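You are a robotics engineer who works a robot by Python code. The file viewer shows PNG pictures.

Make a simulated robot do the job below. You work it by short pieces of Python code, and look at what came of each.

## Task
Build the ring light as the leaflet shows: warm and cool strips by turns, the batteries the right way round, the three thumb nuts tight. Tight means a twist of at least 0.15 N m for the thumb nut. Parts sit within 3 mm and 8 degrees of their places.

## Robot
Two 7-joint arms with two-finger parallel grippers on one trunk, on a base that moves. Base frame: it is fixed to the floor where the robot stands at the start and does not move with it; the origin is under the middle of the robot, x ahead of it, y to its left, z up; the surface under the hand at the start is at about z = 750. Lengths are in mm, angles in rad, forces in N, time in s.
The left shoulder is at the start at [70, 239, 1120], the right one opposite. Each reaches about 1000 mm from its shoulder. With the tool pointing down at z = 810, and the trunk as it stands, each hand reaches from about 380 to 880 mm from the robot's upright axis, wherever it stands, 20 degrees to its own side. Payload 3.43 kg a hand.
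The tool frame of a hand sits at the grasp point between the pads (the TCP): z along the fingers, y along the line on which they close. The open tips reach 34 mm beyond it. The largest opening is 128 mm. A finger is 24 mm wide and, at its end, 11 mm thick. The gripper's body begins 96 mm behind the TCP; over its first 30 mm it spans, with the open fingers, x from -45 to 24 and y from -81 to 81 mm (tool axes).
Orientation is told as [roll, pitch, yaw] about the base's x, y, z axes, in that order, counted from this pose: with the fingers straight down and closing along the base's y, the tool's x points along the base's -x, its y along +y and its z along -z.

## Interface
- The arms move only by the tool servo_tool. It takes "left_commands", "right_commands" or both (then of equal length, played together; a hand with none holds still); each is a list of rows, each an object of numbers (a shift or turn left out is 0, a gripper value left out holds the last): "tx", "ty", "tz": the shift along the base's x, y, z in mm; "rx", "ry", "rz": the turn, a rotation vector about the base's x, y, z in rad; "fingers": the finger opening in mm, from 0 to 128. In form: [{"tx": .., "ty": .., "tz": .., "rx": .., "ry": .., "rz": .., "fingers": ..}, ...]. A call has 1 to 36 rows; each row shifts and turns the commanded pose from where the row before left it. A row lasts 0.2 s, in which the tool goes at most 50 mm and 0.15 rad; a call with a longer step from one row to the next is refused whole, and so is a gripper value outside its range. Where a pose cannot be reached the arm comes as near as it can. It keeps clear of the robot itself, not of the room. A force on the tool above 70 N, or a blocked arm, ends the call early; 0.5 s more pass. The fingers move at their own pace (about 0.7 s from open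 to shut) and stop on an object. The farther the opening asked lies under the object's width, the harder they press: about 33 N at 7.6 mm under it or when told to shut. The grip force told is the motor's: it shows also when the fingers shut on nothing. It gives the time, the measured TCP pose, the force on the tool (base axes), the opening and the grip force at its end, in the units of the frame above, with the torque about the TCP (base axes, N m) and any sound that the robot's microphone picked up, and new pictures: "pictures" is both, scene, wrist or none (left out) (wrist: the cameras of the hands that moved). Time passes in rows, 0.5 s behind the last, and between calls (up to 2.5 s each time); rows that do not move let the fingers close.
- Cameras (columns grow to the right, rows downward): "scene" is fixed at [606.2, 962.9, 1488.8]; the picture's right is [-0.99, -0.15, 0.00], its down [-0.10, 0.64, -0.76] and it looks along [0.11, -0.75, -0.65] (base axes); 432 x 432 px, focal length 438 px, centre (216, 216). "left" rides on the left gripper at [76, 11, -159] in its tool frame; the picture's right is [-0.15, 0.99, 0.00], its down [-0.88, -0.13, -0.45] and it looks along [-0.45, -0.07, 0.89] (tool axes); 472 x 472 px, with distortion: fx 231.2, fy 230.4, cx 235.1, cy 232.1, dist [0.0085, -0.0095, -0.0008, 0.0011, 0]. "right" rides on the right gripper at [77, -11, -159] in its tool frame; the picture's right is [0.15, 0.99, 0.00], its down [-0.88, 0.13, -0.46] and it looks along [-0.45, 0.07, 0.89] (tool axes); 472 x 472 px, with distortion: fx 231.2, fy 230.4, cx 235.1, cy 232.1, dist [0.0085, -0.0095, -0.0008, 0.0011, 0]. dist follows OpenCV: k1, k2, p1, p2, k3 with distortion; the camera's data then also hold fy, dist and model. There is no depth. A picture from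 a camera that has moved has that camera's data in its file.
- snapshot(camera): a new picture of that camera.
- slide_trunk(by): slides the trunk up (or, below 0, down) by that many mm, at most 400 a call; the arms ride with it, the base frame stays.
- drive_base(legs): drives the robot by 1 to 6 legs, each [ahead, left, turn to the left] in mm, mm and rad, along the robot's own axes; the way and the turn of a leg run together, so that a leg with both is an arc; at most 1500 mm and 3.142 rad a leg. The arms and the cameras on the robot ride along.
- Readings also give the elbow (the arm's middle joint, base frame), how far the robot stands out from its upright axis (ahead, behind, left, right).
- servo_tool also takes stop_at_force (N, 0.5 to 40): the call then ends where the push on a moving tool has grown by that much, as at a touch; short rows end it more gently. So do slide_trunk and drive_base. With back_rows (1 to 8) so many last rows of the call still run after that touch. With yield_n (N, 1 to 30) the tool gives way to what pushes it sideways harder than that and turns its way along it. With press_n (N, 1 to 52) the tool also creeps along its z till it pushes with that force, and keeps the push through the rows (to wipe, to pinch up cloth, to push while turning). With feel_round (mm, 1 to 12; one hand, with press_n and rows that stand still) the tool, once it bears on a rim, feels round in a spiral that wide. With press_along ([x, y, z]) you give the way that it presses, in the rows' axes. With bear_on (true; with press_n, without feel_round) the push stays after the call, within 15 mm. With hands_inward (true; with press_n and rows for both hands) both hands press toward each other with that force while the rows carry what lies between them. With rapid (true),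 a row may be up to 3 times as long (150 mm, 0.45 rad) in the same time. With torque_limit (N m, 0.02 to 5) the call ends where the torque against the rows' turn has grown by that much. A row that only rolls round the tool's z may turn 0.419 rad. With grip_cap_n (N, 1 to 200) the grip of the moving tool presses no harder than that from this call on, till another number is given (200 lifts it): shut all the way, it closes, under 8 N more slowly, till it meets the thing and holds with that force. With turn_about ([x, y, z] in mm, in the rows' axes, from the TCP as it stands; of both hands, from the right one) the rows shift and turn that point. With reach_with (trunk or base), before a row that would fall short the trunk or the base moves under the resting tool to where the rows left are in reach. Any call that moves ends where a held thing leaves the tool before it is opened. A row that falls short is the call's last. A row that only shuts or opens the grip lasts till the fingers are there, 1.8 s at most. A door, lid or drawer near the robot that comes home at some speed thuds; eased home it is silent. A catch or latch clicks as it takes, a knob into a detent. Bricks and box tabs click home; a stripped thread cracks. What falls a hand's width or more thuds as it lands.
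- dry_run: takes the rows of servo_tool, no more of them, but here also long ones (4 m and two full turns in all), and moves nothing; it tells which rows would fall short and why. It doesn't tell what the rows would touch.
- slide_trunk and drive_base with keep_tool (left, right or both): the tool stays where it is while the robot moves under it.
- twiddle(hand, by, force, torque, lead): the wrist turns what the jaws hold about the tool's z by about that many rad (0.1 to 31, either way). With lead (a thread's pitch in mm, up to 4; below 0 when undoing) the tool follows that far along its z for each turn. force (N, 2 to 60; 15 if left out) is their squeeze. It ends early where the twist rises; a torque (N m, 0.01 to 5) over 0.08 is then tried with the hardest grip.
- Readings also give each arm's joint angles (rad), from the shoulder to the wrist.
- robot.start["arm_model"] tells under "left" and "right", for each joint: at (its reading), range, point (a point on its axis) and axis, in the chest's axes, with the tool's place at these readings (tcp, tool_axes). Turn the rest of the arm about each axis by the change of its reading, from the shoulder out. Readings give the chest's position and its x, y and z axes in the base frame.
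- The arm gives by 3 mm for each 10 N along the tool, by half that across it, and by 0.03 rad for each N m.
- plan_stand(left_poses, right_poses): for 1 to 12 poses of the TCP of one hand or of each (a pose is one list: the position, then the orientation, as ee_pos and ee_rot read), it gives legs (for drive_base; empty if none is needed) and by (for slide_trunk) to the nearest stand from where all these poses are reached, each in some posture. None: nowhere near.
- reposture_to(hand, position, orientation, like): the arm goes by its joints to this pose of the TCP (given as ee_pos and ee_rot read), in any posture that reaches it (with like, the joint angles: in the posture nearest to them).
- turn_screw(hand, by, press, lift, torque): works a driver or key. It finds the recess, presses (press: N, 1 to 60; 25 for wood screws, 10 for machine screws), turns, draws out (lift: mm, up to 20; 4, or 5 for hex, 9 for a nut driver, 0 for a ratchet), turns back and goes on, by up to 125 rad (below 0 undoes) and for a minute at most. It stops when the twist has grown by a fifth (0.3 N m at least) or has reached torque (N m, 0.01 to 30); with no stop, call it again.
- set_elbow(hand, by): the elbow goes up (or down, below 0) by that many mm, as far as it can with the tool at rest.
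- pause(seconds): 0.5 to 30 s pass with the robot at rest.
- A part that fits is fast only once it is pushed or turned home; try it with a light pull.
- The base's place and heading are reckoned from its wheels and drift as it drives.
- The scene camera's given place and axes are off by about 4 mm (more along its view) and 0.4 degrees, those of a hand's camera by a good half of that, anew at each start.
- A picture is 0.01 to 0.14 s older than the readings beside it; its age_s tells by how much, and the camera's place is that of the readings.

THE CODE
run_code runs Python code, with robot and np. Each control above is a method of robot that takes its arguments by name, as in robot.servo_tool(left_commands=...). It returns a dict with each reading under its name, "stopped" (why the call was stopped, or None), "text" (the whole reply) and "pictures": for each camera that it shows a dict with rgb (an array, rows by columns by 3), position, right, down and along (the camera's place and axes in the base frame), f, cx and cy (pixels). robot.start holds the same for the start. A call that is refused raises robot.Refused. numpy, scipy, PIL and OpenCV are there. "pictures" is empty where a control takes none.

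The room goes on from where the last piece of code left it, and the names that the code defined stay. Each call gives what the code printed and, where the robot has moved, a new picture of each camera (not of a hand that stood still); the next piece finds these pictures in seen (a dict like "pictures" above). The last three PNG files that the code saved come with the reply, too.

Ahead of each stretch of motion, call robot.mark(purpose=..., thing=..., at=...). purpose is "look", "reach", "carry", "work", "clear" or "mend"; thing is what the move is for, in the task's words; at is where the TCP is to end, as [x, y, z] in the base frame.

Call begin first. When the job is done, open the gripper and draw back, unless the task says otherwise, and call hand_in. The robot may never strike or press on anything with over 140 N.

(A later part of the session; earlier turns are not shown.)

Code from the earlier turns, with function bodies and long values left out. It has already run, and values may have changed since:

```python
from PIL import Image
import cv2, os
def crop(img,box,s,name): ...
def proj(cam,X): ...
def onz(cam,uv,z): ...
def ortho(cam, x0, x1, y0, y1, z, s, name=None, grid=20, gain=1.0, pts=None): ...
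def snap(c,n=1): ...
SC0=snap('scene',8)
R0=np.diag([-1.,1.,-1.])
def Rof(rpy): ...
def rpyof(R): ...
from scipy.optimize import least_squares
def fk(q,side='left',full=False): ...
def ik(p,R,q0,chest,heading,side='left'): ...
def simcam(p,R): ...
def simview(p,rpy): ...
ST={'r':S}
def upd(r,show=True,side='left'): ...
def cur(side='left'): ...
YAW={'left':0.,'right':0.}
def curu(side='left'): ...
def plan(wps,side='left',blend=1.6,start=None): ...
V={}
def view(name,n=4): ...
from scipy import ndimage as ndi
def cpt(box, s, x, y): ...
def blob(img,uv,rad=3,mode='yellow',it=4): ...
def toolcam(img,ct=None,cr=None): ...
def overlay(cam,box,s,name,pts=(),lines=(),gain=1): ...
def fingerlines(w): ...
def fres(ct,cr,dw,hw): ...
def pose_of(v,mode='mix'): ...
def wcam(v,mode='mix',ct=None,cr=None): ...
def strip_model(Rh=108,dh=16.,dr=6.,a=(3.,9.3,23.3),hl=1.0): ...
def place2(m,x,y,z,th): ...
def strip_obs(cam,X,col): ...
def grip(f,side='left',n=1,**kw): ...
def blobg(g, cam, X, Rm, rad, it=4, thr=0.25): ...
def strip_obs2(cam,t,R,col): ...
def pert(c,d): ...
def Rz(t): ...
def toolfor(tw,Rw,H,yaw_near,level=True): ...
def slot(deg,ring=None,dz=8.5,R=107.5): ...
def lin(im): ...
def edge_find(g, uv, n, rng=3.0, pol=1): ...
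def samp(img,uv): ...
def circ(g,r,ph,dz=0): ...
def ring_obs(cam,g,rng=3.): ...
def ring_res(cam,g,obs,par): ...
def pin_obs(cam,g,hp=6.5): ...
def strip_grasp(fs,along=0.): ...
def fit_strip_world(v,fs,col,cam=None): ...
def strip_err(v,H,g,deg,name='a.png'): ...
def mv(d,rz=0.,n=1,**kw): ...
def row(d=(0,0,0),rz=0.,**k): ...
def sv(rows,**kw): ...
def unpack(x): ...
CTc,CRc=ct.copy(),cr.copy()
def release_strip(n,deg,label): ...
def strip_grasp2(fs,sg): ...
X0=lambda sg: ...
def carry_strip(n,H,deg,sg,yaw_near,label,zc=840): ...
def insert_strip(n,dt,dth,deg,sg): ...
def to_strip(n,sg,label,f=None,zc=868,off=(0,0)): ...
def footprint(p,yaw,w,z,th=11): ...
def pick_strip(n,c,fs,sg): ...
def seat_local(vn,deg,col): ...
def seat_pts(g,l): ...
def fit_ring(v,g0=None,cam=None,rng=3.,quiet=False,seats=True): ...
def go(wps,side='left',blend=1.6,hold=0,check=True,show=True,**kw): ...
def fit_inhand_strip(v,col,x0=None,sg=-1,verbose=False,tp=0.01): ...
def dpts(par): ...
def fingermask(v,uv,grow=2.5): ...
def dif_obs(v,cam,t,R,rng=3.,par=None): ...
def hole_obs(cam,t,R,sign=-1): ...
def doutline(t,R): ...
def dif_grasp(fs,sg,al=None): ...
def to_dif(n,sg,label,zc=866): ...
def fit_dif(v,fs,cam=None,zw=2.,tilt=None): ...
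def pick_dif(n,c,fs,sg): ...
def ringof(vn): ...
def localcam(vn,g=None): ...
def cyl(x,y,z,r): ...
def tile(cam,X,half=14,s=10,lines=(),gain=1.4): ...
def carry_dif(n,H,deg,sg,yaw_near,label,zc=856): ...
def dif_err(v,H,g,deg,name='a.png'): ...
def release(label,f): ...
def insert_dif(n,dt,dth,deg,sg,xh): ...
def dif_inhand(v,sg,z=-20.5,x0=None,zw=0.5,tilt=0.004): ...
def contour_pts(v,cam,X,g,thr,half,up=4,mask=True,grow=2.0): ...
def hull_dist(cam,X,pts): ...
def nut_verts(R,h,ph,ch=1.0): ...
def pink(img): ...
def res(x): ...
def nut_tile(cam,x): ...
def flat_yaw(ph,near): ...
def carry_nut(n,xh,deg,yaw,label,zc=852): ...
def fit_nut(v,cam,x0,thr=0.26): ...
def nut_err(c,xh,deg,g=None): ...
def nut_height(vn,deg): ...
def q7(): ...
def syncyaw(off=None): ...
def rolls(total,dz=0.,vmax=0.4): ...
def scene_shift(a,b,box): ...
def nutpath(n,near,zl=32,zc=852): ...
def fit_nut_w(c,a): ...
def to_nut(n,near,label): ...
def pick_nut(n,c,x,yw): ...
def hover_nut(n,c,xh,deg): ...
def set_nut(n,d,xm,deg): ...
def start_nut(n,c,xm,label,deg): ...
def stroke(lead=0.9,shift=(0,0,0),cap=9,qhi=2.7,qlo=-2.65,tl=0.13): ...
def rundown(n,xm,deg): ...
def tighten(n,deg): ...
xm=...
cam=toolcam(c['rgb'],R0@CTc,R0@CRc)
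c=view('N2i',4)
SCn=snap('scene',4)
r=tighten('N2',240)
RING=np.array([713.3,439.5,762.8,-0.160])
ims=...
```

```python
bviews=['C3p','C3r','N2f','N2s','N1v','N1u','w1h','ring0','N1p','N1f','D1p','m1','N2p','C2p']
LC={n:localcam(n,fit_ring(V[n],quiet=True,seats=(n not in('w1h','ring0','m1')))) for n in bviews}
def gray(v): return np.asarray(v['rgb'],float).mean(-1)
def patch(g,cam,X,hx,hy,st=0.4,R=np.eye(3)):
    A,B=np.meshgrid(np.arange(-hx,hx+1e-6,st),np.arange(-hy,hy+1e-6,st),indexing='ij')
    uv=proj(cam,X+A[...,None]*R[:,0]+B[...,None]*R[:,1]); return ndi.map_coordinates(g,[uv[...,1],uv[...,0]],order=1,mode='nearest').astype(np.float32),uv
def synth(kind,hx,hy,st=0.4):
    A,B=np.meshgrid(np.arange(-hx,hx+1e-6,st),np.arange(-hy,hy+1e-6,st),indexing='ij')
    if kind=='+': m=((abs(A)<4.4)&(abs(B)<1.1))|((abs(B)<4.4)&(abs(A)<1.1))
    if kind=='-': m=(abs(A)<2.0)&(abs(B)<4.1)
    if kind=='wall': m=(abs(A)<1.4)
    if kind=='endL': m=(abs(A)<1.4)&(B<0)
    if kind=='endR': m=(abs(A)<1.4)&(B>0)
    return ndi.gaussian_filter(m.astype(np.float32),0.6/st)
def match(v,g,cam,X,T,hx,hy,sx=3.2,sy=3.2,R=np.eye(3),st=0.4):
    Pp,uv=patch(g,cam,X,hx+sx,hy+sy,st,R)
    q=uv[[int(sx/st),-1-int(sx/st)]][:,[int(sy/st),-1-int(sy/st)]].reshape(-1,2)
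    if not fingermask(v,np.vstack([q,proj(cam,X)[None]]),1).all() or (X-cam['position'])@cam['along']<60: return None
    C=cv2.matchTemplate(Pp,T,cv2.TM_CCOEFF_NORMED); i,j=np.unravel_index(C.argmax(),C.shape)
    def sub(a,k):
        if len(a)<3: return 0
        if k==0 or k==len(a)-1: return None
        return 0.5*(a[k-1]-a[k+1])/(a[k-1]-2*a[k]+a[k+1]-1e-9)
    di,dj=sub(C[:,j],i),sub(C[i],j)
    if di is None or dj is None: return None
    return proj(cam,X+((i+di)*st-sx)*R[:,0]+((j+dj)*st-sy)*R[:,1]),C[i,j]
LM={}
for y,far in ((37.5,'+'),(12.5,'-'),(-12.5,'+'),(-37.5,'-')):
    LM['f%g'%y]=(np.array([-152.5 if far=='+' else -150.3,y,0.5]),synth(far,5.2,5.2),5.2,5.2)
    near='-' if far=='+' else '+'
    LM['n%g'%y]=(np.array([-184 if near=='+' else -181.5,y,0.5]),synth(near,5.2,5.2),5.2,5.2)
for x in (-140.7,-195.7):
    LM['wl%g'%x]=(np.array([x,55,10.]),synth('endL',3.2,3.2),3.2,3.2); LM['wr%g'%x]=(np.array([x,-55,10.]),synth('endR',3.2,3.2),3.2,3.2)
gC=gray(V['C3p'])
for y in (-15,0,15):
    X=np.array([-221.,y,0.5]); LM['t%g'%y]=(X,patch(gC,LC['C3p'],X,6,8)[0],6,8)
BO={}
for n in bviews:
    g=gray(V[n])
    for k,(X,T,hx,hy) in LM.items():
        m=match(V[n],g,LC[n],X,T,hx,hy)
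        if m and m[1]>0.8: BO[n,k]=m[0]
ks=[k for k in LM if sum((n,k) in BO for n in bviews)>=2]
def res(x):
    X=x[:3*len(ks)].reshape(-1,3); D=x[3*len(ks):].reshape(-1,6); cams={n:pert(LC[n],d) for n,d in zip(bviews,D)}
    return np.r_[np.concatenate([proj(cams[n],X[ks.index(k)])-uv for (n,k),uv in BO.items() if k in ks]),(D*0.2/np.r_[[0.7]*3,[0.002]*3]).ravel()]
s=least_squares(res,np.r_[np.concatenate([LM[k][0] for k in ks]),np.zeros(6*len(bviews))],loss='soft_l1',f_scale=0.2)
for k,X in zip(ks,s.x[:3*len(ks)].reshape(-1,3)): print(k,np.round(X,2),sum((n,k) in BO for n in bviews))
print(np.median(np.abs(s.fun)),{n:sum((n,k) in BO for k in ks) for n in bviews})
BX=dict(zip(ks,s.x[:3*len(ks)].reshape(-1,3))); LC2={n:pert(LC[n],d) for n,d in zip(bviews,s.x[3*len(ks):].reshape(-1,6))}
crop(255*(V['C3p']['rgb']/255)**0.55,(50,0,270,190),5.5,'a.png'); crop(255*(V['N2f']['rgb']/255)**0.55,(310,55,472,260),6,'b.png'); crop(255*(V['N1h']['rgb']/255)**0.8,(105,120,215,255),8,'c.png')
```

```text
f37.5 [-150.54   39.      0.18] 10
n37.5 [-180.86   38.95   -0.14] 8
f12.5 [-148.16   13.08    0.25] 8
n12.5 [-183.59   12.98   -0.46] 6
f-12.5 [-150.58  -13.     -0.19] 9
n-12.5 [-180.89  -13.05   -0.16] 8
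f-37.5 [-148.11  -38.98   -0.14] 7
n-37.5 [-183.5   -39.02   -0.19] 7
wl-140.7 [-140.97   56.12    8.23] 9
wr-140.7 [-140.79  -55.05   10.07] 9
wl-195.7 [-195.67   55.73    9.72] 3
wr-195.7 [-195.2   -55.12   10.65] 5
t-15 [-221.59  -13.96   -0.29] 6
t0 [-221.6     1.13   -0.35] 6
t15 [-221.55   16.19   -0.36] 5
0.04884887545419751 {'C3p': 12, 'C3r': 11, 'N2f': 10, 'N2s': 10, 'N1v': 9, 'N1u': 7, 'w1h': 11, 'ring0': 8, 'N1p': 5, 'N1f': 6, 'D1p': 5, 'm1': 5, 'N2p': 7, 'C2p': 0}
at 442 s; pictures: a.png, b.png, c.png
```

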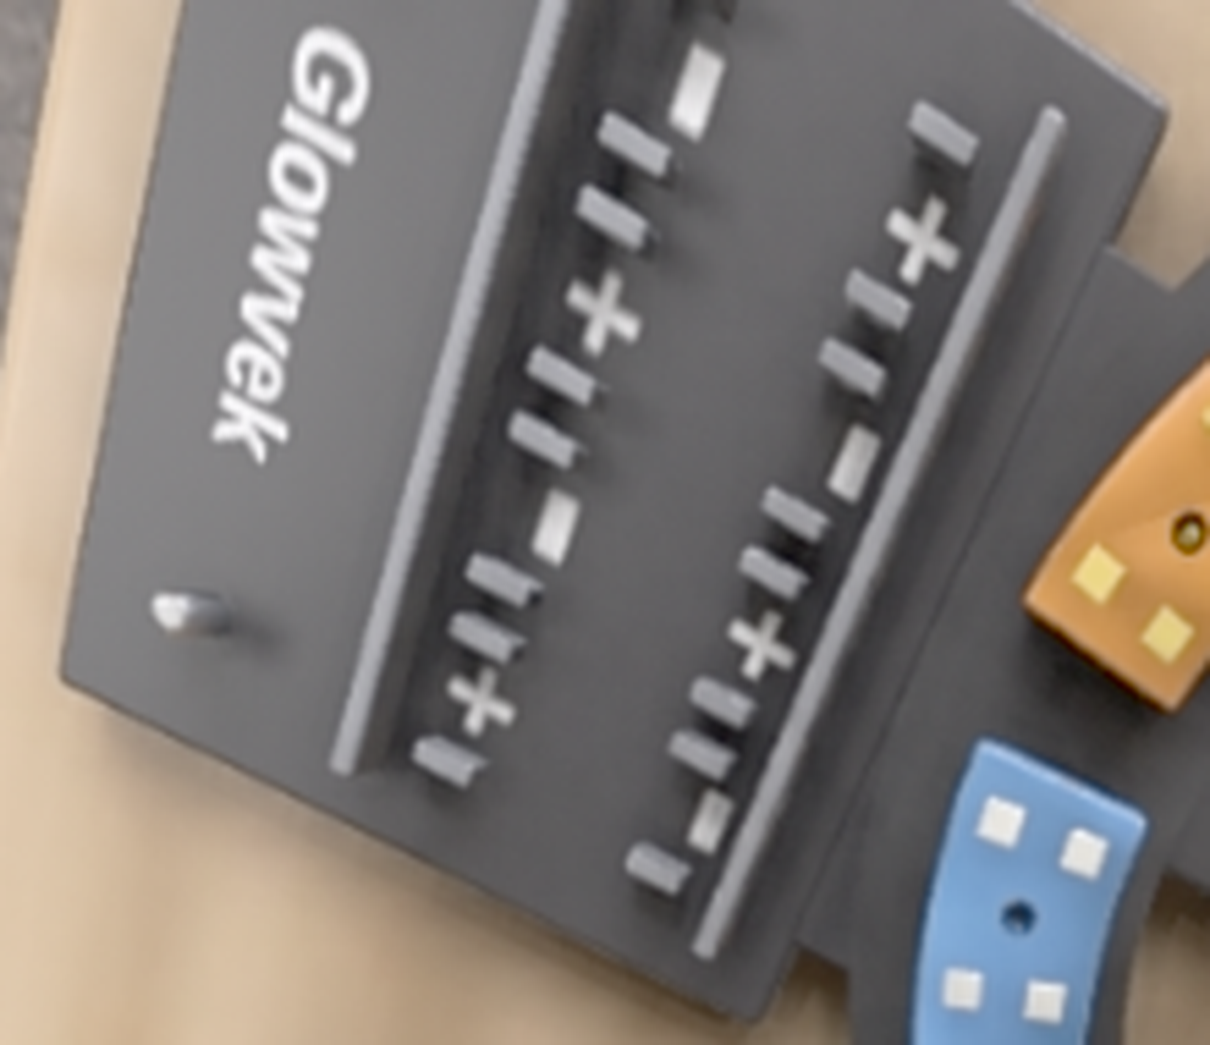

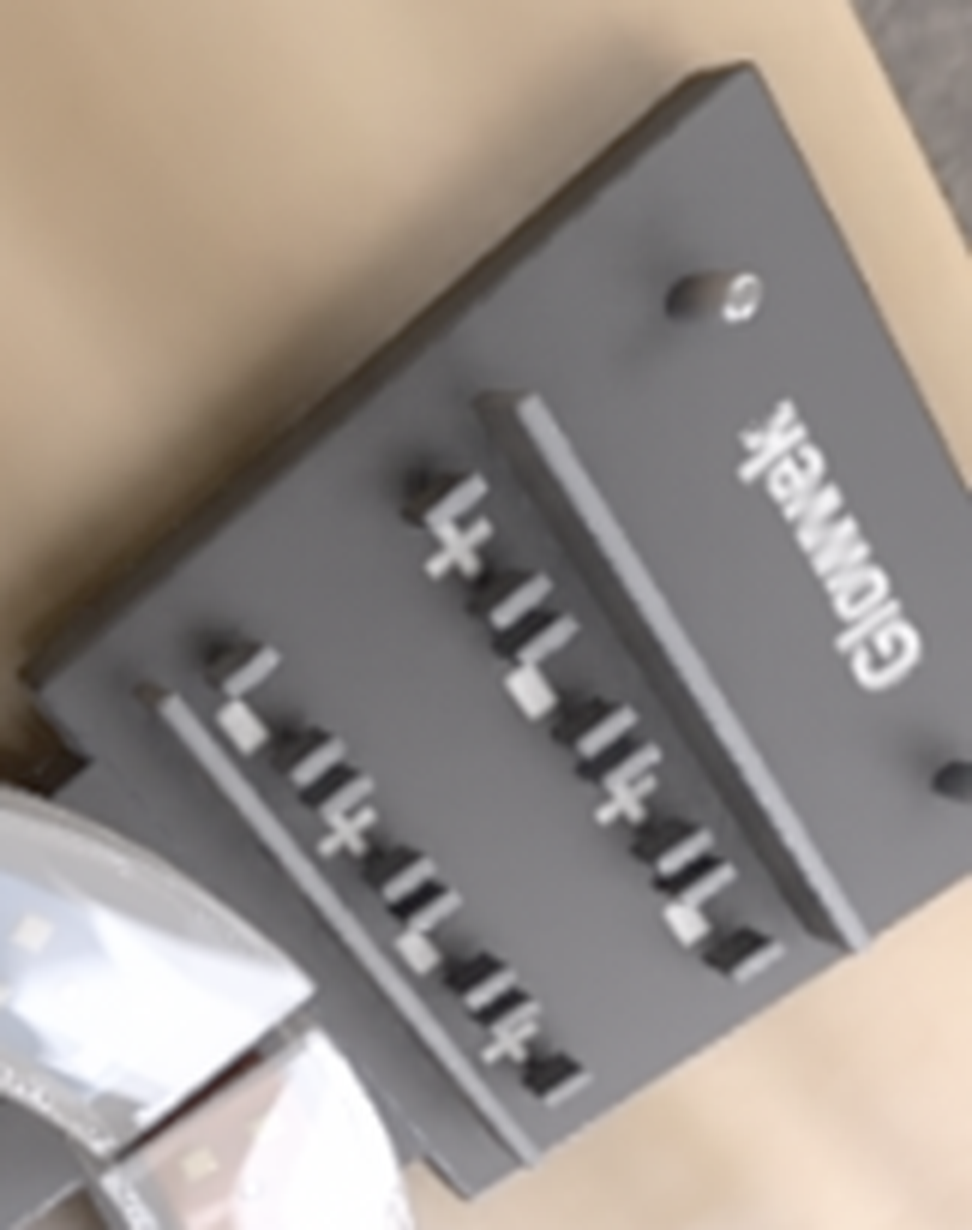

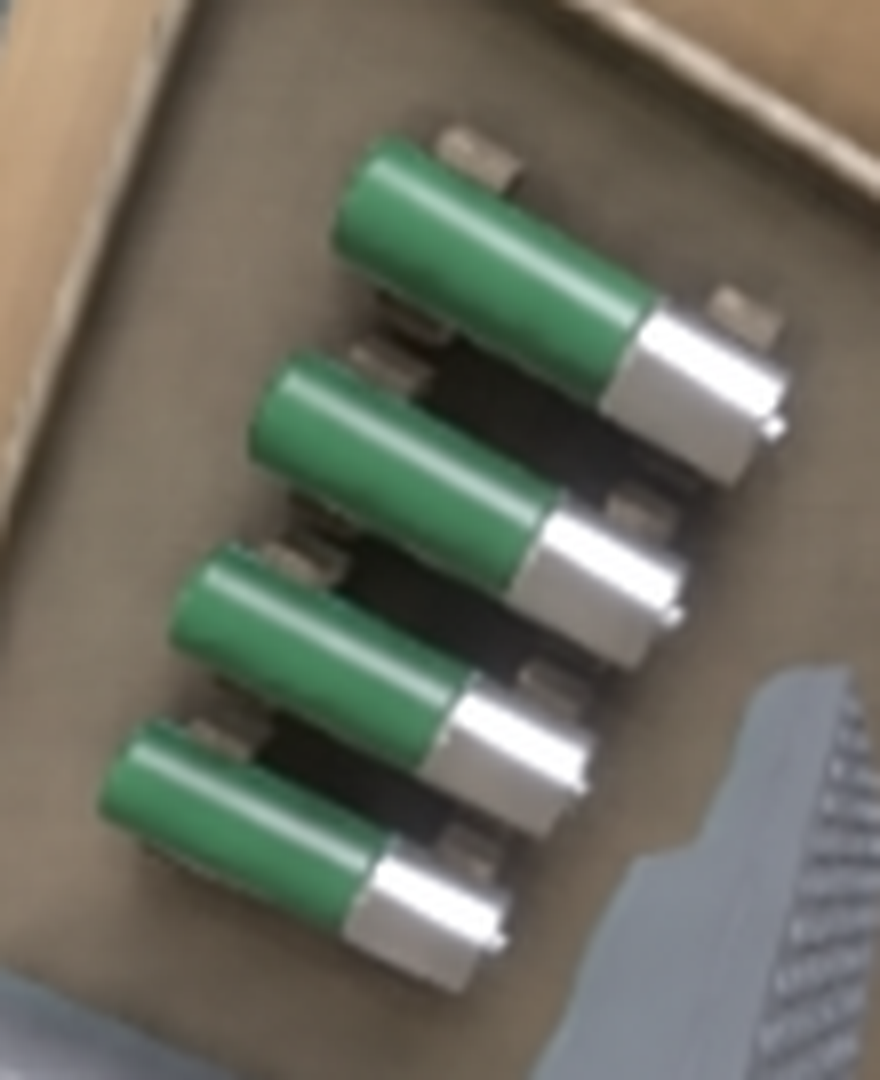

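```python
def ridge(v,g,cam,X,R=np.eye(3),hy=3.,sx=4.):
    A=np.arange(-sx-3,sx+3.01,0.1); B=np.linspace(-hy,hy,7); Q=X+A[:,None,None]*R[:,0]+B[None,:,None]*R[:,1]; uv=proj(cam,Q)
    if not fingermask(v,uv[[20,70,-21]].reshape(-1,2),1).all() or (X-cam['position'])@cam['along']<60: return None
    p=ndi.map_coordinates(g,[uv[...,1],uv[...,0]],order=3,mode='nearest').mean(1); d=ndi.gaussian_filter1d(p,3,order=1)
    sc=np.array([d[i-14]-d[i+14] if 30<=i<len(A)-30 else -9 for i in range(len(A))]); i=sc.argmax()
    a=i-22+d[i-22:i-6].argmax(); b=i+6+d[i+6:i+22].argmin()
    if min(d[a],-d[b])<0.5 or not 20<b-a<40: return None
    return X+0.5*(A[a]+A[b])*R[:,0],A[b]-A[a]
for x in (-140.8,-195.4):
    rows_=[];W=[]
    for n in bviews:
        g=gray(V[n]); cam=LC2[n]; o=[ridge(V[n],g,cam,np.array([x,y,10.])) for y in np.arange(-48,49,8.)]; o=[q for q in o if q]
        if len(o)>=3 and sum((n,k) in BO for k in ks)>=5:
            xm_=np.median([q[0][0] for q in o]); tn=(xm_-cam['position'][0])/(cam['position'][2]-10); rows_.append((tn,xm_,np.median([q[1] for q in o])))
    rows_=np.array(rows_); k,b=np.polyfit(rows_[:,0],rows_[:,1],1); print(np.round(rows_.T,2)); print('wall x',b,'z',10+k)
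def green(img): im=np.asarray(img,float)+2; return (im[...,1]-im[...,0])/(im[...,1]+im[...,0])
def bat_verts(r,x0,x1):
    a=np.linspace(0,2*np.pi,32,endpoint=False); c_=np.stack([0*a,r*np.cos(a),r*np.sin(a)],1); return np.vstack([c_+[x0,0,0],c_+[x1,0,0]])
BAT={i:[484.5-4.4*i,219.5-25.5*i,-0.17] for i in range(4)}   # middle of the whole cell, heading of the + end
bv=[(vn,i) for vn in ['N1h','N1g','C2h','C2g','N3h','N2h','D1h','D1g','ring0'] for i in range(4)]
bvs=sorted(set(a for a,b in bv)); WC={n:wcam(V[n]) for n in bvs}
def bat_pts(v,cam,a,z):
    u=np.array([np.cos(a[2]),np.sin(a[2]),0]); C=np.r_[a[:2],z]
    if not fingermask(v,proj(cam,C-10*u)[None],3)[0]: return np.zeros((0,2))
    pts=contour_pts(v,cam,C-10*u+[0,0,2],green(v['rgb']),0.1,45)
    if len(pts)==0: return pts
    s_=np.array([(onz(cam,p,z)-C)@u for p in pts]); return pts[s_<2]
BP={(vn,i):bat_pts(V[vn],WC[vn],np.array(BAT[i]),763.5) for vn,i in bv}; BP={k:p for k,p in BP.items() if len(p)>25}
def res(x):
    D=x[14:].reshape(-1,6); out=[]
    for (vn,i),p in BP.items():
        a=x[2+3*i:5+3*i]; out.append(0.3*hull_dist(pert(WC[vn],D[bvs.index(vn)]),place2(bat_verts(x[0],-25.25,15),a[0],a[1],x[1],a[2]),p))
    out.append((D*0.25/np.r_[[0.5]*3,[0.0012]*3]).ravel()); return np.concatenate(out)
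s=least_squares(res,np.r_[7.25,763.5,np.concatenate([BAT[i] for i in range(4)]),np.zeros(6*len(bvs))],loss='soft_l1',f_scale=0.1,x_scale='jac',max_nfev=25)
print(np.round(s.x[:14],3),np.median(np.abs(s.fun))/0.3,len(BP))
BZ=s.x[1]
for i in range(4): BAT[i]=s.x[2+3*i:5+3*i].copy()
def batlines(t,R):
    L=[]; a=np.linspace(0,2*np.pi,25)
    for xx,rr in ((-25.25,7.25),(23.75,7.25),(25.25,2.5)): L.append(np.stack([0*a+xx,rr*np.cos(a),rr*np.sin(a)],1)@R.T+t)
    return L
cam=pert(WC['C2h'],s.x[14:].reshape(-1,6)[bvs.index('C2h')])
overlay(cam,(70,70,200,225),7,'a.png',lines=[l for i in range(4) for l in batlines(np.r_[BAT[i][:2],BZ],Rz(BAT[i][2]))],gain=1.3);
```

```text
[[  -0.11   -0.11   -0.15   -0.18   -0.05   -0.04   -0.42   -0.19   -0.18   -0.36   -0.13   -0.57   -0.07]
 [-140.8  -140.75 -140.65 -140.75 -140.85 -140.85 -140.65 -140.9  -140.9  -140.7  -140.95 -140.5  -140.8 ]
 [   2.7     2.7     2.6     2.6     2.9     2.9     2.85    2.6     2.7     2.8     2.7     2.6     2.8 ]]
wall x -140.889429361763 z 9.409013594750657
[[  -0.39   -0.41   -0.43   -0.46   -0.64   -0.44   -0.63   -0.84]
 [-195.3  -195.3  -195.3  -195.25 -195.3  -195.35 -195.45 -195.25]
 [   2.6     2.6     2.7     2.6     2.8     2.5     2.7     2.7 ]]
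wall x -195.31549792031421 z 9.994329987345457
[  6.912 760.444 484.8   220.93   -0.18  480.283 194.705  -0.211 475.538 168.074  -0.248 471.406 143.762  -0.176] 0.4945157796168758 29
at 442 s; pictures: a.png
```

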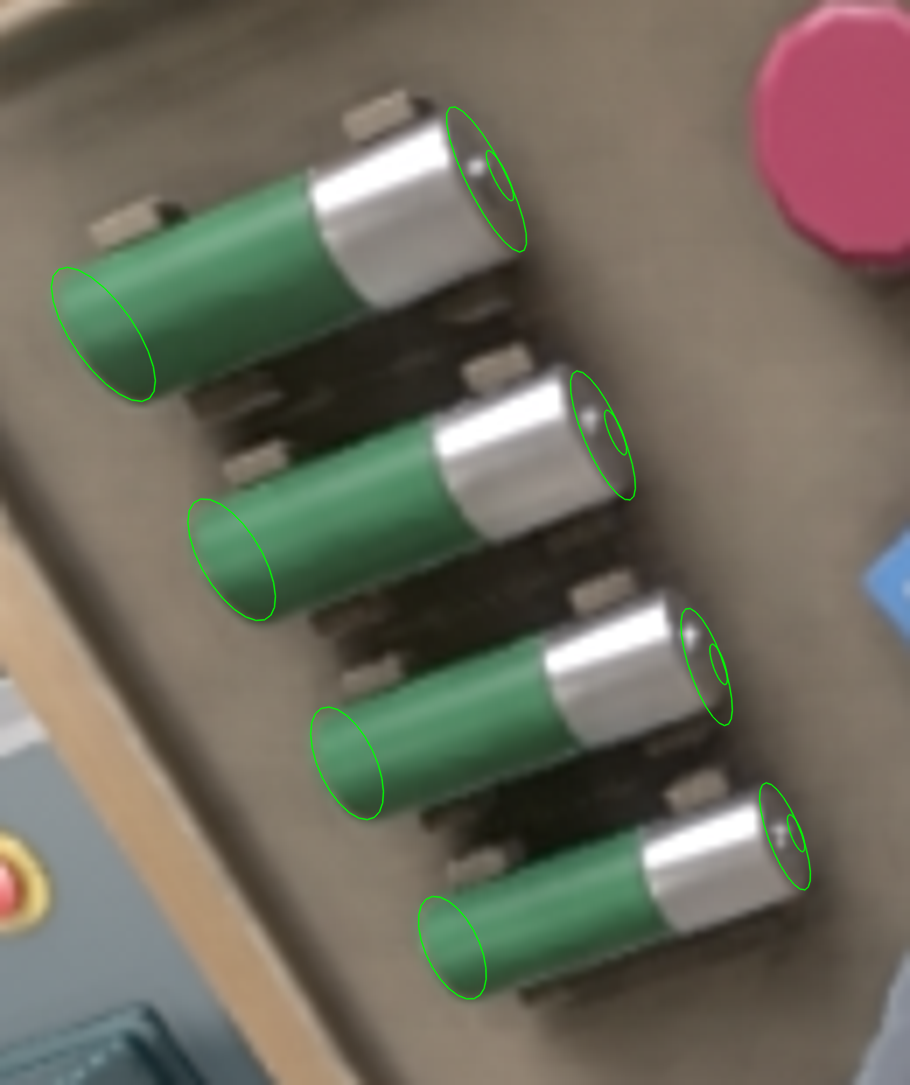

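```python
def bat_edges(v,cam,t,R,par,rng=2.5):
    # silhouette sides of the cylinder and the top arcs of its two ends
    img=np.asarray(cam['rgb'],float); u=R[:,0]; w=cam['position']-t; w=w-(w@u)*u; D=np.linalg.norm(w); w/=D; s_=np.cross(u,w); r=par['r']
    out=[]
    def side(sg,ss): return lambda t,R,par:(lambda u,w:(lambda D,w:t+ss[:,None]*u+par['r']*(w*par['r']/D+sg*np.cross(u,w)*np.sqrt(1-(par['r']/D)**2)))(np.linalg.norm(w),w/np.linalg.norm(w)))(R[:,0],(cam['position']-t)-((cam['position']-t)@R[:,0])*R[:,0])
    Gn=img[...,1]-0.5*(img[...,0]+img[...,2]); L=img.mean(-1)
    for sg in (-1,1):
        f=side(sg,np.arange(-22,6,2.)); out.append((f,sg*s_,Gn,-1,1.5))
    for key,sg,G,pol,th in (('m',-1,Gn,-1,2),('b',1,Gn,-1,2),('p',1,L,0,4)):
        faces=((cam['position']-(t+par[key]*u))@u)*sg>0 and key!='b'
        ang=np.radians([-50,-35,-20,0,20,35,50]); ww=(-w if faces else w)
        if key=='p' and faces: ww=w
        f=(lambda key,ww:lambda t,R,par:t+par[key]*R[:,0]+par['r']*(np.cos(ang)[:,None]*ww+np.sin(ang)[:,None]*s_))(key,ww)
        out.append((f,sg*u,G,pol,th))
    O=[]
    for f,nw,G,pol,th in out:
        X=f(t,R,par); uv=proj(cam,X); tt=np.gradient(uv,axis=0); tt/=np.linalg.norm(tt,axis=1)[:,None]
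        n=np.stack([-tt[:,1],tt[:,0]],1); n*=np.sign(((proj(cam,X+nw)-uv)*n).sum(1))[:,None]
        off,st=edge_find(G,uv,n,rng,pol); O.append((f,uv+off[:,None]*n,n,(st>th)&fingermask(v,uv,3)))
    return O
BPAR=dict(r=7.2,m=-25.25,b=7.3,p=23.7)
x=np.r_[7.2,7.3,23.7,762.5,np.concatenate([[484.3-4.4*i,221-25.6*i,-0.172] for i in range(4)]),np.zeros(6*len(bvs))]
for it in range(3):
    D=x[16:].reshape(-1,6); par=dict(r=x[0],m=-25.25,b=x[1],p=x[2]); O={}
    for vn,i in bv:
        a=x[4+3*i:7+3*i]; cam=pert(WC[vn],D[bvs.index(vn)])
        if fingermask(V[vn],proj(cam,np.r_[a[:2],x[3]])[None],3)[0]: O[vn,i]=bat_edges(V[vn],cam,np.r_[a[:2],x[3]],Rz(a[2]),par,3. if it==0 else 2.)
    def res(x):
        D=x[16:].reshape(-1,6); par=dict(r=x[0],m=-25.25,b=x[1],p=x[2]); out=[]; cams={n:pert(WC[n],d) for n,d in zip(bvs,D)}
        for (vn,i),o in O.items():
            a=x[4+3*i:7+3*i]; R=Rz(a[2])
            for f,e,n,ok in o: out.append(0.5*((proj(cams[vn],f(np.r_[a[:2],x[3]],R,par))-e)*n).sum(1)[ok])
        out.append((D*0.25/np.r_[[0.5]*3,[0.0012]*3]).ravel()); return np.concatenate(out)
    s=least_squares(res,x,loss='soft_l1',f_scale=0.12,x_scale='jac',max_nfev=8); x=s.x
print(np.round(x[:16],3),np.median(np.abs(s.fun))*2)
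BZ=x[3]; BPAR=dict(r=x[0],m=-25.25,b=x[1],p=x[2])
for i in range(4): BAT[i]=x[4+3*i:7+3*i].copy()
def batlines(t,R):
    L=[]; a=np.linspace(0,2*np.pi,25)
    for xx,rr in ((-25.25,BPAR['r']),(BPAR['p'],BPAR['r']),(BPAR['p']+1.5,2.5)): L.append(np.stack([0*a+xx,rr*np.cos(a),rr*np.sin(a)],1)@R.T+t)
    return L
for vn,bx,nm in (('C2h',(70,70,200,225),'a.png'),('N1g',(95,115,215,265),'b.png')):
    cam=pert(WC[vn],x[16:].reshape(-1,6)[bvs.index(vn)])
    overlay(cam,bx,7,nm,lines=[l for i in range(4) for l in batlines(np.r_[BAT[i][:2],BZ],Rz(BAT[i][2]))],gain=1.3)
```

```text
[  7.042   6.354  23.074 761.027 484.882 220.955  -0.172 480.464 195.338  -0.176 476.018 169.715  -0.176 471.584 144.126  -0.173] 0.18217860420730417
at 442 s; pictures: a.png, b.png
```

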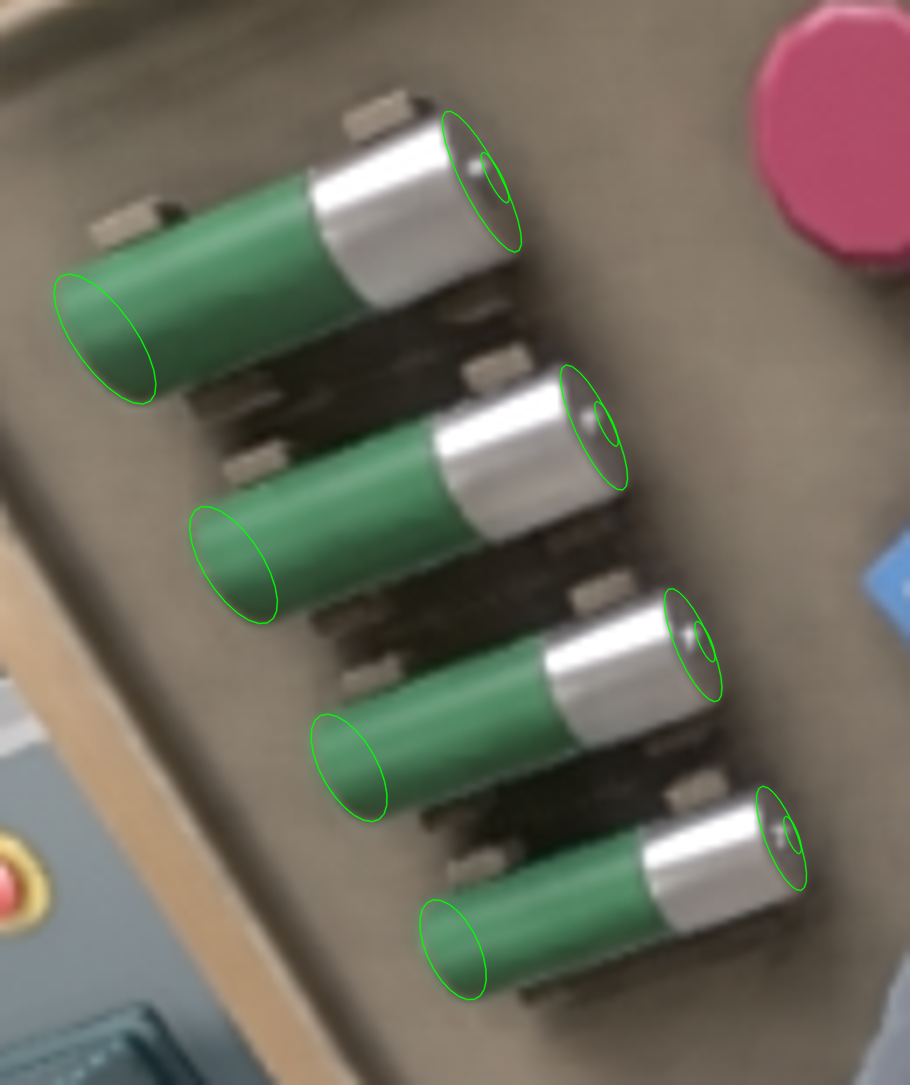

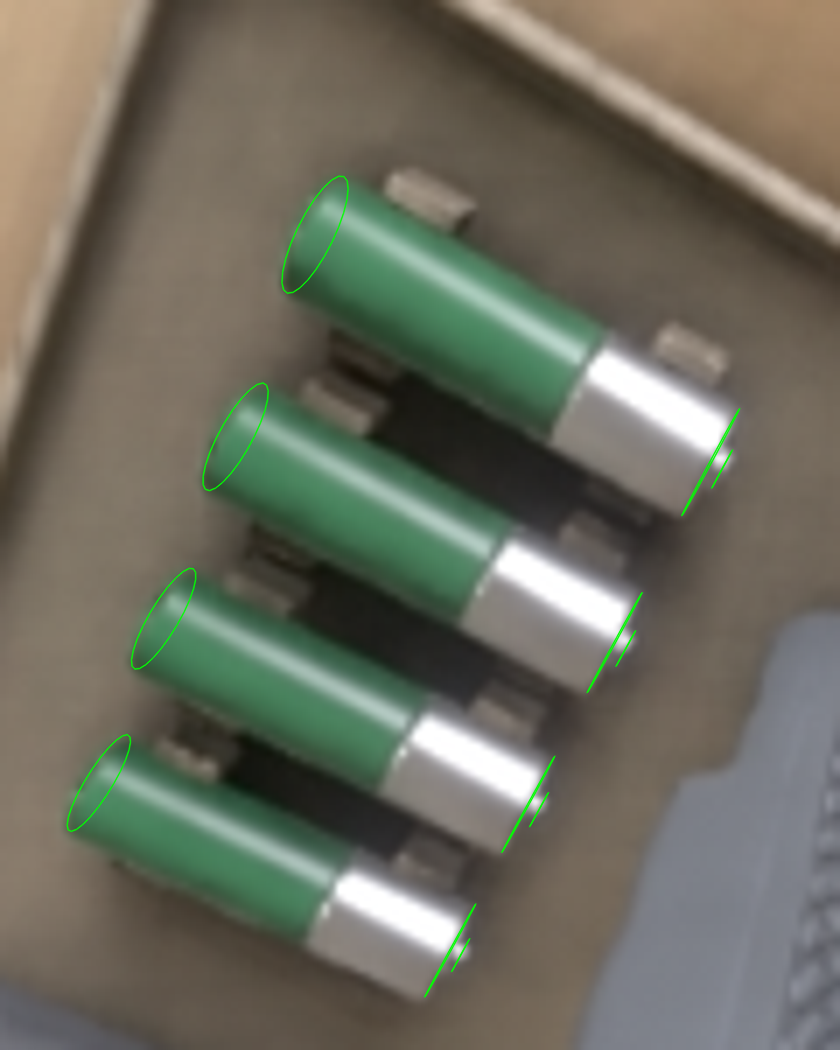

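```python
def fit_bat(v,a,cam=None,z=None):
    cam=wcam(v) if cam is None else cam; x=np.array(a,float); z=BZ if z is None else z
    for it in range(3):
        O=bat_edges(v,cam,np.r_[x[:2],z],Rz(x[2]),BPAR,3.5 if it==0 else 2.); x0=np.array(a,float)
        res=lambda x:np.r_[np.concatenate([((proj(cam,f(np.r_[x[:2],z],Rz(x[2]),BPAR))-e)*n).sum(1)[ok] for f,e,n,ok in O]),(x-x0)*[0.05,0.05,10]]
        s=least_squares(res,x,loss='soft_l1',f_scale=0.25,x_scale=[1,1,0.05]); x=s.x
    print('bat',np.round(x,3),[int(o[3].sum()) for o in O],np.median(np.abs(s.fun)).round(2)); return x
def bat_grasp(a): return a[:2]-0.4*np.array([np.cos(a[2]),np.sin(a[2])]),a[2]-np.pi/2
def to_bat(i,label,zl=32,zc=848):
    g,yw=bat_grasp(BAT[i]); p0,a0=curu(); d=np.r_[g,0]-p0; d[2]=0; d/=np.linalg.norm(d)
    robot.mark(purpose='reach',thing=label,at=[float(g[0]),float(g[1]),793])
    r=go([dict(p=p0+[0,0,zl],v=22),dict(p=np.r_[(p0+10*d)[:2],max(zc,p0[2]+zl)]),dict(p=np.r_[g-8*d[:2],zc-8],a=[0,0,yw],f=59.),dict(p=np.r_[g,zc-18],v=30),dict(p=np.r_[g,812],v=20)],blend=1.8,hold=1)
    c=view('B%dh'%i,6); x=fit_bat(c,BAT[i]); g,yw=bat_grasp(x)
    overlay(wcam(c),(150,130,330,290),5.5,'a.png',lines=footprint(g,yw,59,760)+batlines(np.r_[x[:2],BZ],Rz(x[2])),gain=1.3); return c,x
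YAW['left']=0.77
c,x=to_bat(0,'battery 1')
```

```text
t 446.8 stop None pos [483.2, 219.7, 813.7] rot [0.004, -0.001, -1.746] F [-0.3, 0.5, -0.5] M [-0.03, -0.04, 0.02] w 59.6 gf 0.0
   q [1.011, 1.073, -1.168, 2.447, 1.325, -1.7, -0.271] chest [49.2, 5.8, 1124.9] base [47.1, 7.1, -0.172]
    left joints allow a turn about the tool's z of : [2.793, -3.316]
   rows 24 err [-1.29 -1.32  1.7 ] [ 0.004  -0.001  -0.0036]
bat [484.039 220.132  -0.174] [14, 14, 7, 7, 7] 0.31
at 447 s; pictures: scene, left, a.png
```

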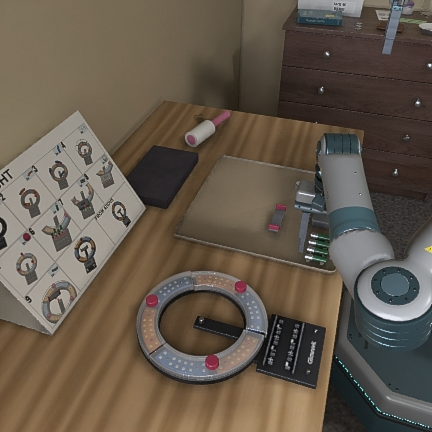

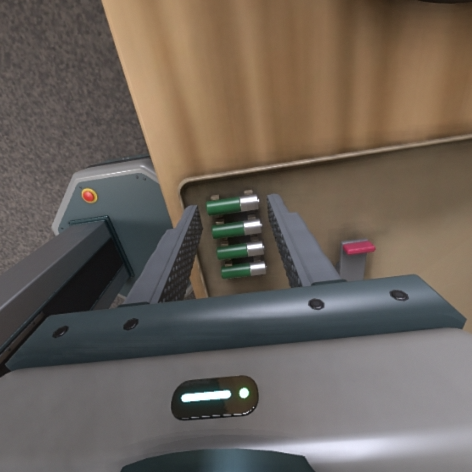

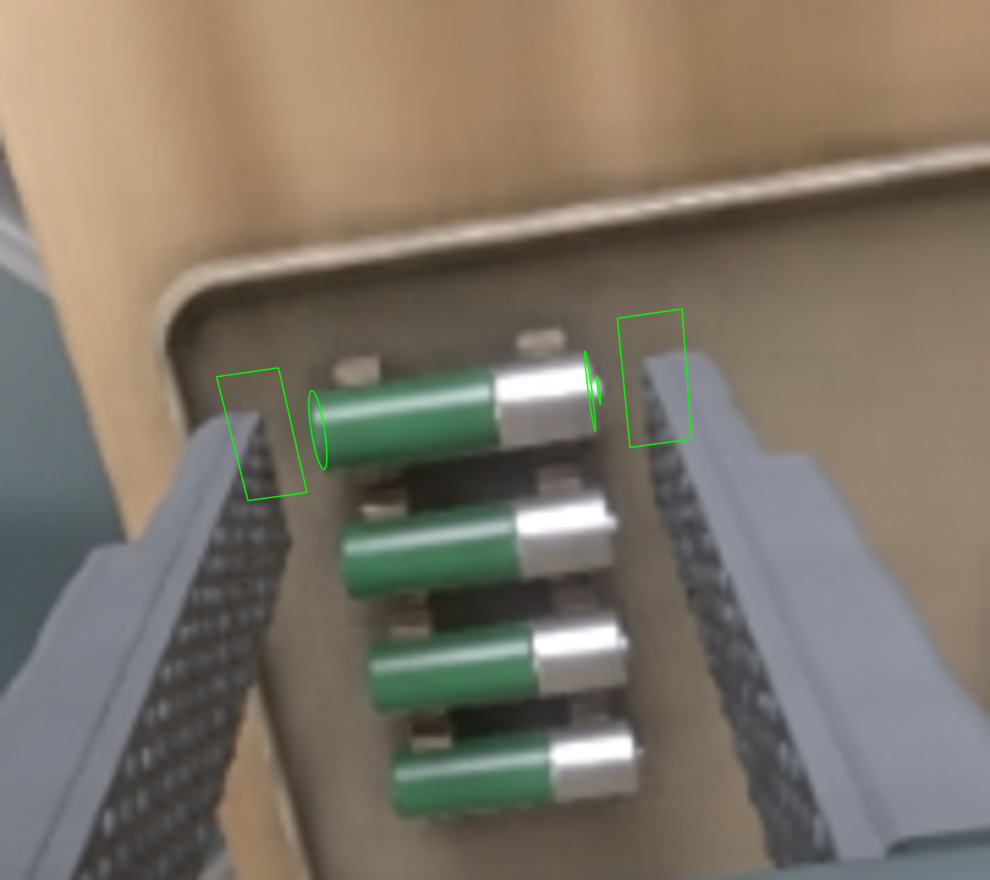

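```python
def pick_bat(i,c,x):
    pt,Rt=pose_of(c); g,yw=bat_grasp(x); dy=(yw-rpyof(Rt)[2]+np.pi)%(2*np.pi)-np.pi
    d=np.r_[g,792.6]-pt; print('descend',np.round(d,2),round(dy,4)); assert np.linalg.norm(d[:2])<6 and -30<d[2]<-12
    r=sv([row([d[0]*0.6,d[1]*0.6,d[2]*0.25],dy*0.6),row([d[0]*0.4,d[1]*0.4,d[2]*0.33],dy*0.4),row([0,0,d[2]*0.28]),row([0,0,d[2]*0.14]),row(),row(fingers=0.),row(),row()],grip_cap_n=12)
    c=view('B%dg'%i,4); z=BZ+0.6-pose_of(c)[0][2]; cam=toolcam(c['rgb'],R0@CTc,R0@CRc); xh=fit_bat(c,[0,0.4,np.pi/2],cam,z)
    return np.r_[xh[:2],z,xh[2]]
def fit_box(v,g0=None,quiet=False,walls=True,skip=()):
    cam=wcam(v); g=np.array(RING if g0 is None else g0,float); G=gray(v); gp=g.copy()
    for it in range(3):
        R=Rz(g[3]); ob=[]; wl=[]
        for k in ks:
            if k[0]=='w' or k in skip: continue
            X,T,hx,hy=LM[k]; m=match(v,G,cam,g[:3]+R@BX[k],T,hx,hy,*( (4.8,4.8) if it==0 else (2.4,2.4)),R=R)
            if m and m[1]>0.8: ob.append((k,m[0]))
        if walls and it>0:
            for x in (-140.85,-195.3):
                for y in np.arange(-48,49,8.):
                    q=ridge(v,G,cam,g[:3]+R@[x,y,10.],R,sx=4.)
                    if q and np.linalg.norm(q[0]-(g[:3]+R@[x,y,10.]))<1.2: wl.append((x,proj(cam,q[0])))
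        def res(x):
            R=Rz(x[3]); a=[proj(cam,x[:3]+R@BX[k])-uv for k,uv in ob]; b=[(R.T@(onz(cam,uv,x[2]+10)-x[:3]))[0]-xx for xx,uv in wl]
            return np.r_[np.concatenate(a+[[]]),0.6*np.array(b),(x[2]-RING[2])*0.2/0.7,(x[3]-RING[3])*0.2/0.004,(x[:2]-gp[:2])*0.02]
        s=least_squares(res,g,loss='soft_l1',f_scale=0.2,x_scale=[1,1,1,0.005]); g=s.x
    if not quiet: print('box',np.round(g,3),len(ob),len(wl),np.median(np.abs(s.fun)).round(2),'holder centre',np.round(g[:3]+Rz(g[3])@[-168.08,0,0],2))
    return g
for n in ['N2f','N2s']: g=fit_box(V[n])
RING=np.array([713.4,439.2,762.8,-0.162])
def bat_target(g,y,flip,z): return g[:3]+Rz(g[3])@[-168.08,y,z], g[3]+(np.pi if flip else 0)
def carry_bat(i,xh,y,flip,label,zc=840):
    t,th=bat_target(RING,y,flip,7.1); yaw=th-xh[3]; cen=xh[:3]+Rz(xh[3])@[-0.4,0,0]; p=t-Rz(yaw)@cen; p0,a0=curu(); print(p,yaw)
    robot.mark(purpose='carry',thing=label,at=[float(p[0]),float(p[1]),806.5])
    d=p-p0; d[2]=0; d/=np.linalg.norm(d); ph=np.r_[p[:2],p[2]+15]
    r=go([dict(p=p0+[0,0,24],v=14),dict(p=np.r_[(p0+10*d)[:2],zc-8],v=25),dict(p=np.r_[(p-10*d)[:2],zc],a=[0,0,yaw],v=40,w=0.135),dict(p=ph+[0,0,14],v=15),dict(p=ph,v=9)],blend=2.0,hold=1)
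    if r['stopped']: return None
    return view('B%dp'%i,6)
def bat_err(c,xh,y,flip,name='a.png'):
    cam0=toolcam(c['rgb'],R0@CTc,R0@CRc); x2=fit_bat(c,xh[[0,1,3]],cam0,xh[2]); g=fit_box(c); pt,Rt=pose_of(c); Rw=Rt@R0.T
    cen=pt+Rw@(np.r_[x2[:2],xh[2]]+Rz(x2[2])@[-0.4,0,0]); t,th=bat_target(g,y,flip,7.1)
    dth=(th-rpyof(Rt)[2]-x2[2]+np.pi)%(2*np.pi)-np.pi; d=t-cen
    print('to seat',np.round(d,2),'local',np.round(Rz(g[3]).T@d,2),'turn',round(dth,4))
    R=Rz(g[3]); cam=wcam(c)
    if name: overlay(cam,(130,110,340,290),5.5,name,lines=[np.array([[x,-55,10],[x,55,10]])@R.T+g[:3] for x in (-140.85,-195.3)]+batlines(pt+Rw@np.r_[x2[:2],xh[2]],Rw@Rz(x2[2])),pts=[g[:3]+R@BX[k] for k in ks if k[0]!='w'],gain=1.5)
    return d,dth,g
xh=pick_bat(0,c,x)
if 46<ST['r']['left_grip_width']<52:
    c=carry_bat(0,xh,39,False,'battery 1')
    if c is not None: d,dth,g=bat_err(c,xh,39,False)
```

```text
box [713.61  439.149 763.259  -0.164] 8 26 0.03 holder centre [547.79 466.64 763.26]
box [711.346 439.174 762.959  -0.157] 8 26 0.03 holder centre [545.33 465.41 762.96]
descend [ -0.55   0.52 -21.21] 0.0001
t 449.5 stop None pos [481.8, 223.0, 791.7] rot [0.001, -0.004, -1.746] F [-0.3, -0.3, 0.5] M [0.04, 0.01, 0.01] w 49.4 gf 10.0
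   q [0.995, 1.079, -1.216, 2.433, 1.276, -1.66, -0.281] chest [50.5, 5.8, 1122.2] base [47.1, 7.1, -0.172]
    left_mean force : [0.27, 0.0, 0.09]
    right_mean force : [0.04, -0.01, 0.16]
    left joints allow a turn about the tool's z of : [2.793, -3.316]
bat [-0.471  0.439  1.597] [14, 8, 0, 7, 0] 0.26
[553.68689006 504.3542184  799.9557445 ] -1.7589338389644928
t 452.6 stop None pos [556.0, 503.7, 813.5] rot [0.001, 0.004, -1.756] F [0.0, -0.8, -0.3] M [0.01, -0.02, -0.03] w 49.4 gf 10.0
   q [0.918, 1.587, -1.127, 1.958, 1.496, -1.372, -1.204] chest [49.5, 5.5, 1122.7] base [47.1, 7.1, -0.172]
    left joints allow a turn about the tool's z of : [1.745, -4.189]
   rows 15 err [ 2.31 -0.65 -1.46] [0.001  0.004  0.0029]
bat [-0.572  0.367  1.582] [14, 12, 0, 7, 0] 0.37
box [713.195 438.805 763.222  -0.164] 6 8 0.03 holder centre [547.36 466.21 763.22]
to seat [ -2.91   0.99 -14.27] local [ -3.03   0.5  -14.27] turn 0.0101
at 453 s; pictures: scene, left, a.png
```

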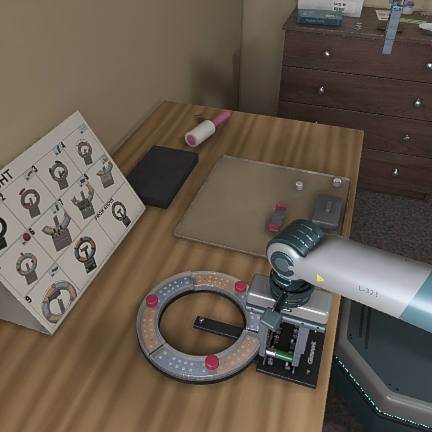

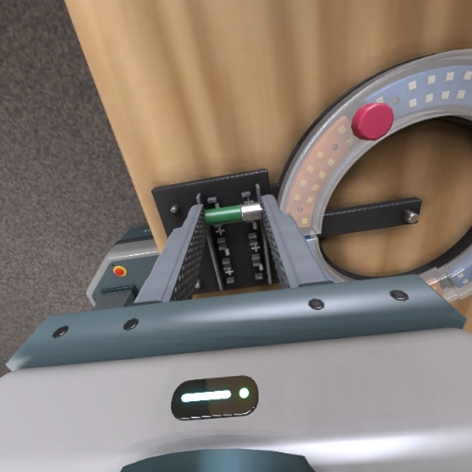

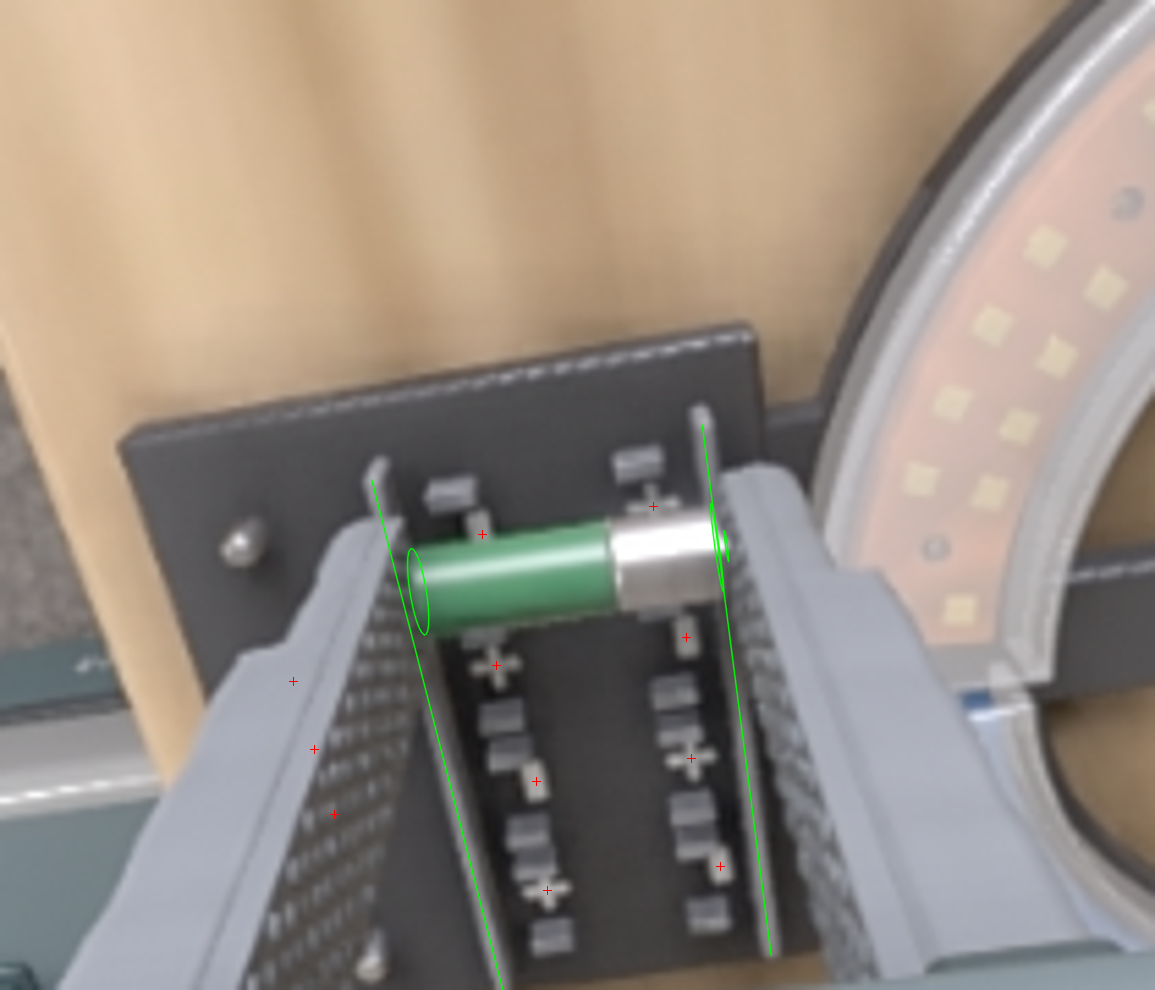

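```python
def seat_bat(i,d,dth,xh,y,flip):
    if np.linalg.norm(d[:2])>1.2:
        dz=min(0,d[2]+12.0)
        r=sv([row([d[0]*0.5,d[1]*0.5,dz*0.4],dth*0.5),row([d[0]*0.5,d[1]*0.5,dz*0.6],dth*0.5),row()])
        c=view('B%dq'%i,6); d,dth,g=bat_err(c,xh,y,flip,None)
    stop=10+33.2+xh[2]-7.1    # height of the axis over its seat when the tips meet the walls
    dz=-d[2]-stop+0.8; k=max(2,int(np.ceil((dz-1)/1.4)))
    r=sv([row([d[0]*0.8,d[1]*0.8,-0.4],dth*0.7),row([d[0]*0.1,d[1]*0.1,-0.6])]+[row([0,0,-(dz-1)/k])]*k,stop_at_force=4)
    c=view('B%di'%i,6); d,dth,g=bat_err(c,xh,y,flip); print('expected',round(-stop,1)); return d,stop
d,stop=seat_bat(0,d,dth,xh,39,False)
```

```text
t 453.4 stop None pos [552.7, 504.5, 813.0] rot [0.0, 0.002, -1.748] F [0.1, 0.8, -0.3] M [-0.01, -0.01, -0.02] w 49.4 gf 10.3
   q [0.913, 1.592, -1.133, 1.963, 1.494, -1.363, -1.194] chest [49.5, 5.5, 1122.7] base [47.1, 7.1, -0.172]
    left joints allow a turn about the tool's z of : [1.745, -4.189]
bat [-0.75   0.417  1.589] [14, 13, 0, 7, 0] 0.51
box [713.198 439.021 763.408  -0.162] 5 7 0.03 holder centre [547.32 466.14 763.41]
to seat [ -0.3    0.01 -12.4 ] local [ -0.3   -0.04 -12.4 ] turn -0.0048
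t 455.0 stop stopped in row 5 (left hand): the force on the tool changed by as much as was asked; the commanded pose now lies on the row's line, as far along as the tool got pos [552.6, 505.3, 810.0] rot [0.0, 0.002, -1.748] F [1.6, 0.1, -1.0] M [0.03, -0.06, 0.02] w 49.4 gf 10.4
   q [0.908, 1.593, -1.134, 1.963, 1.492, -1.356, -1.194] chest [49.6, 5.6, 1122.7] base [47.1, 7.1, -0.172]
    left joints allow a turn about the tool's z of : [1.745, -4.189]
    stopped in row 5 (left hand) : the force on the tool changed by as much as was asked; the commanded pose now lies on the row's line, as far along as the tool got
bat [-0.554  0.434  1.586] [14, 10, 0, 7, 0] 0.33
box [713.366 438.961 763.494  -0.163] 4 7 0.03 holder centre [547.51 466.22 763.49]
to seat [ 0.38 -0.08 -9.51] local [ 0.39 -0.02 -9.51] turn -0.0009
expected -6.0
at 455 s; pictures: scene, left, a.png
```

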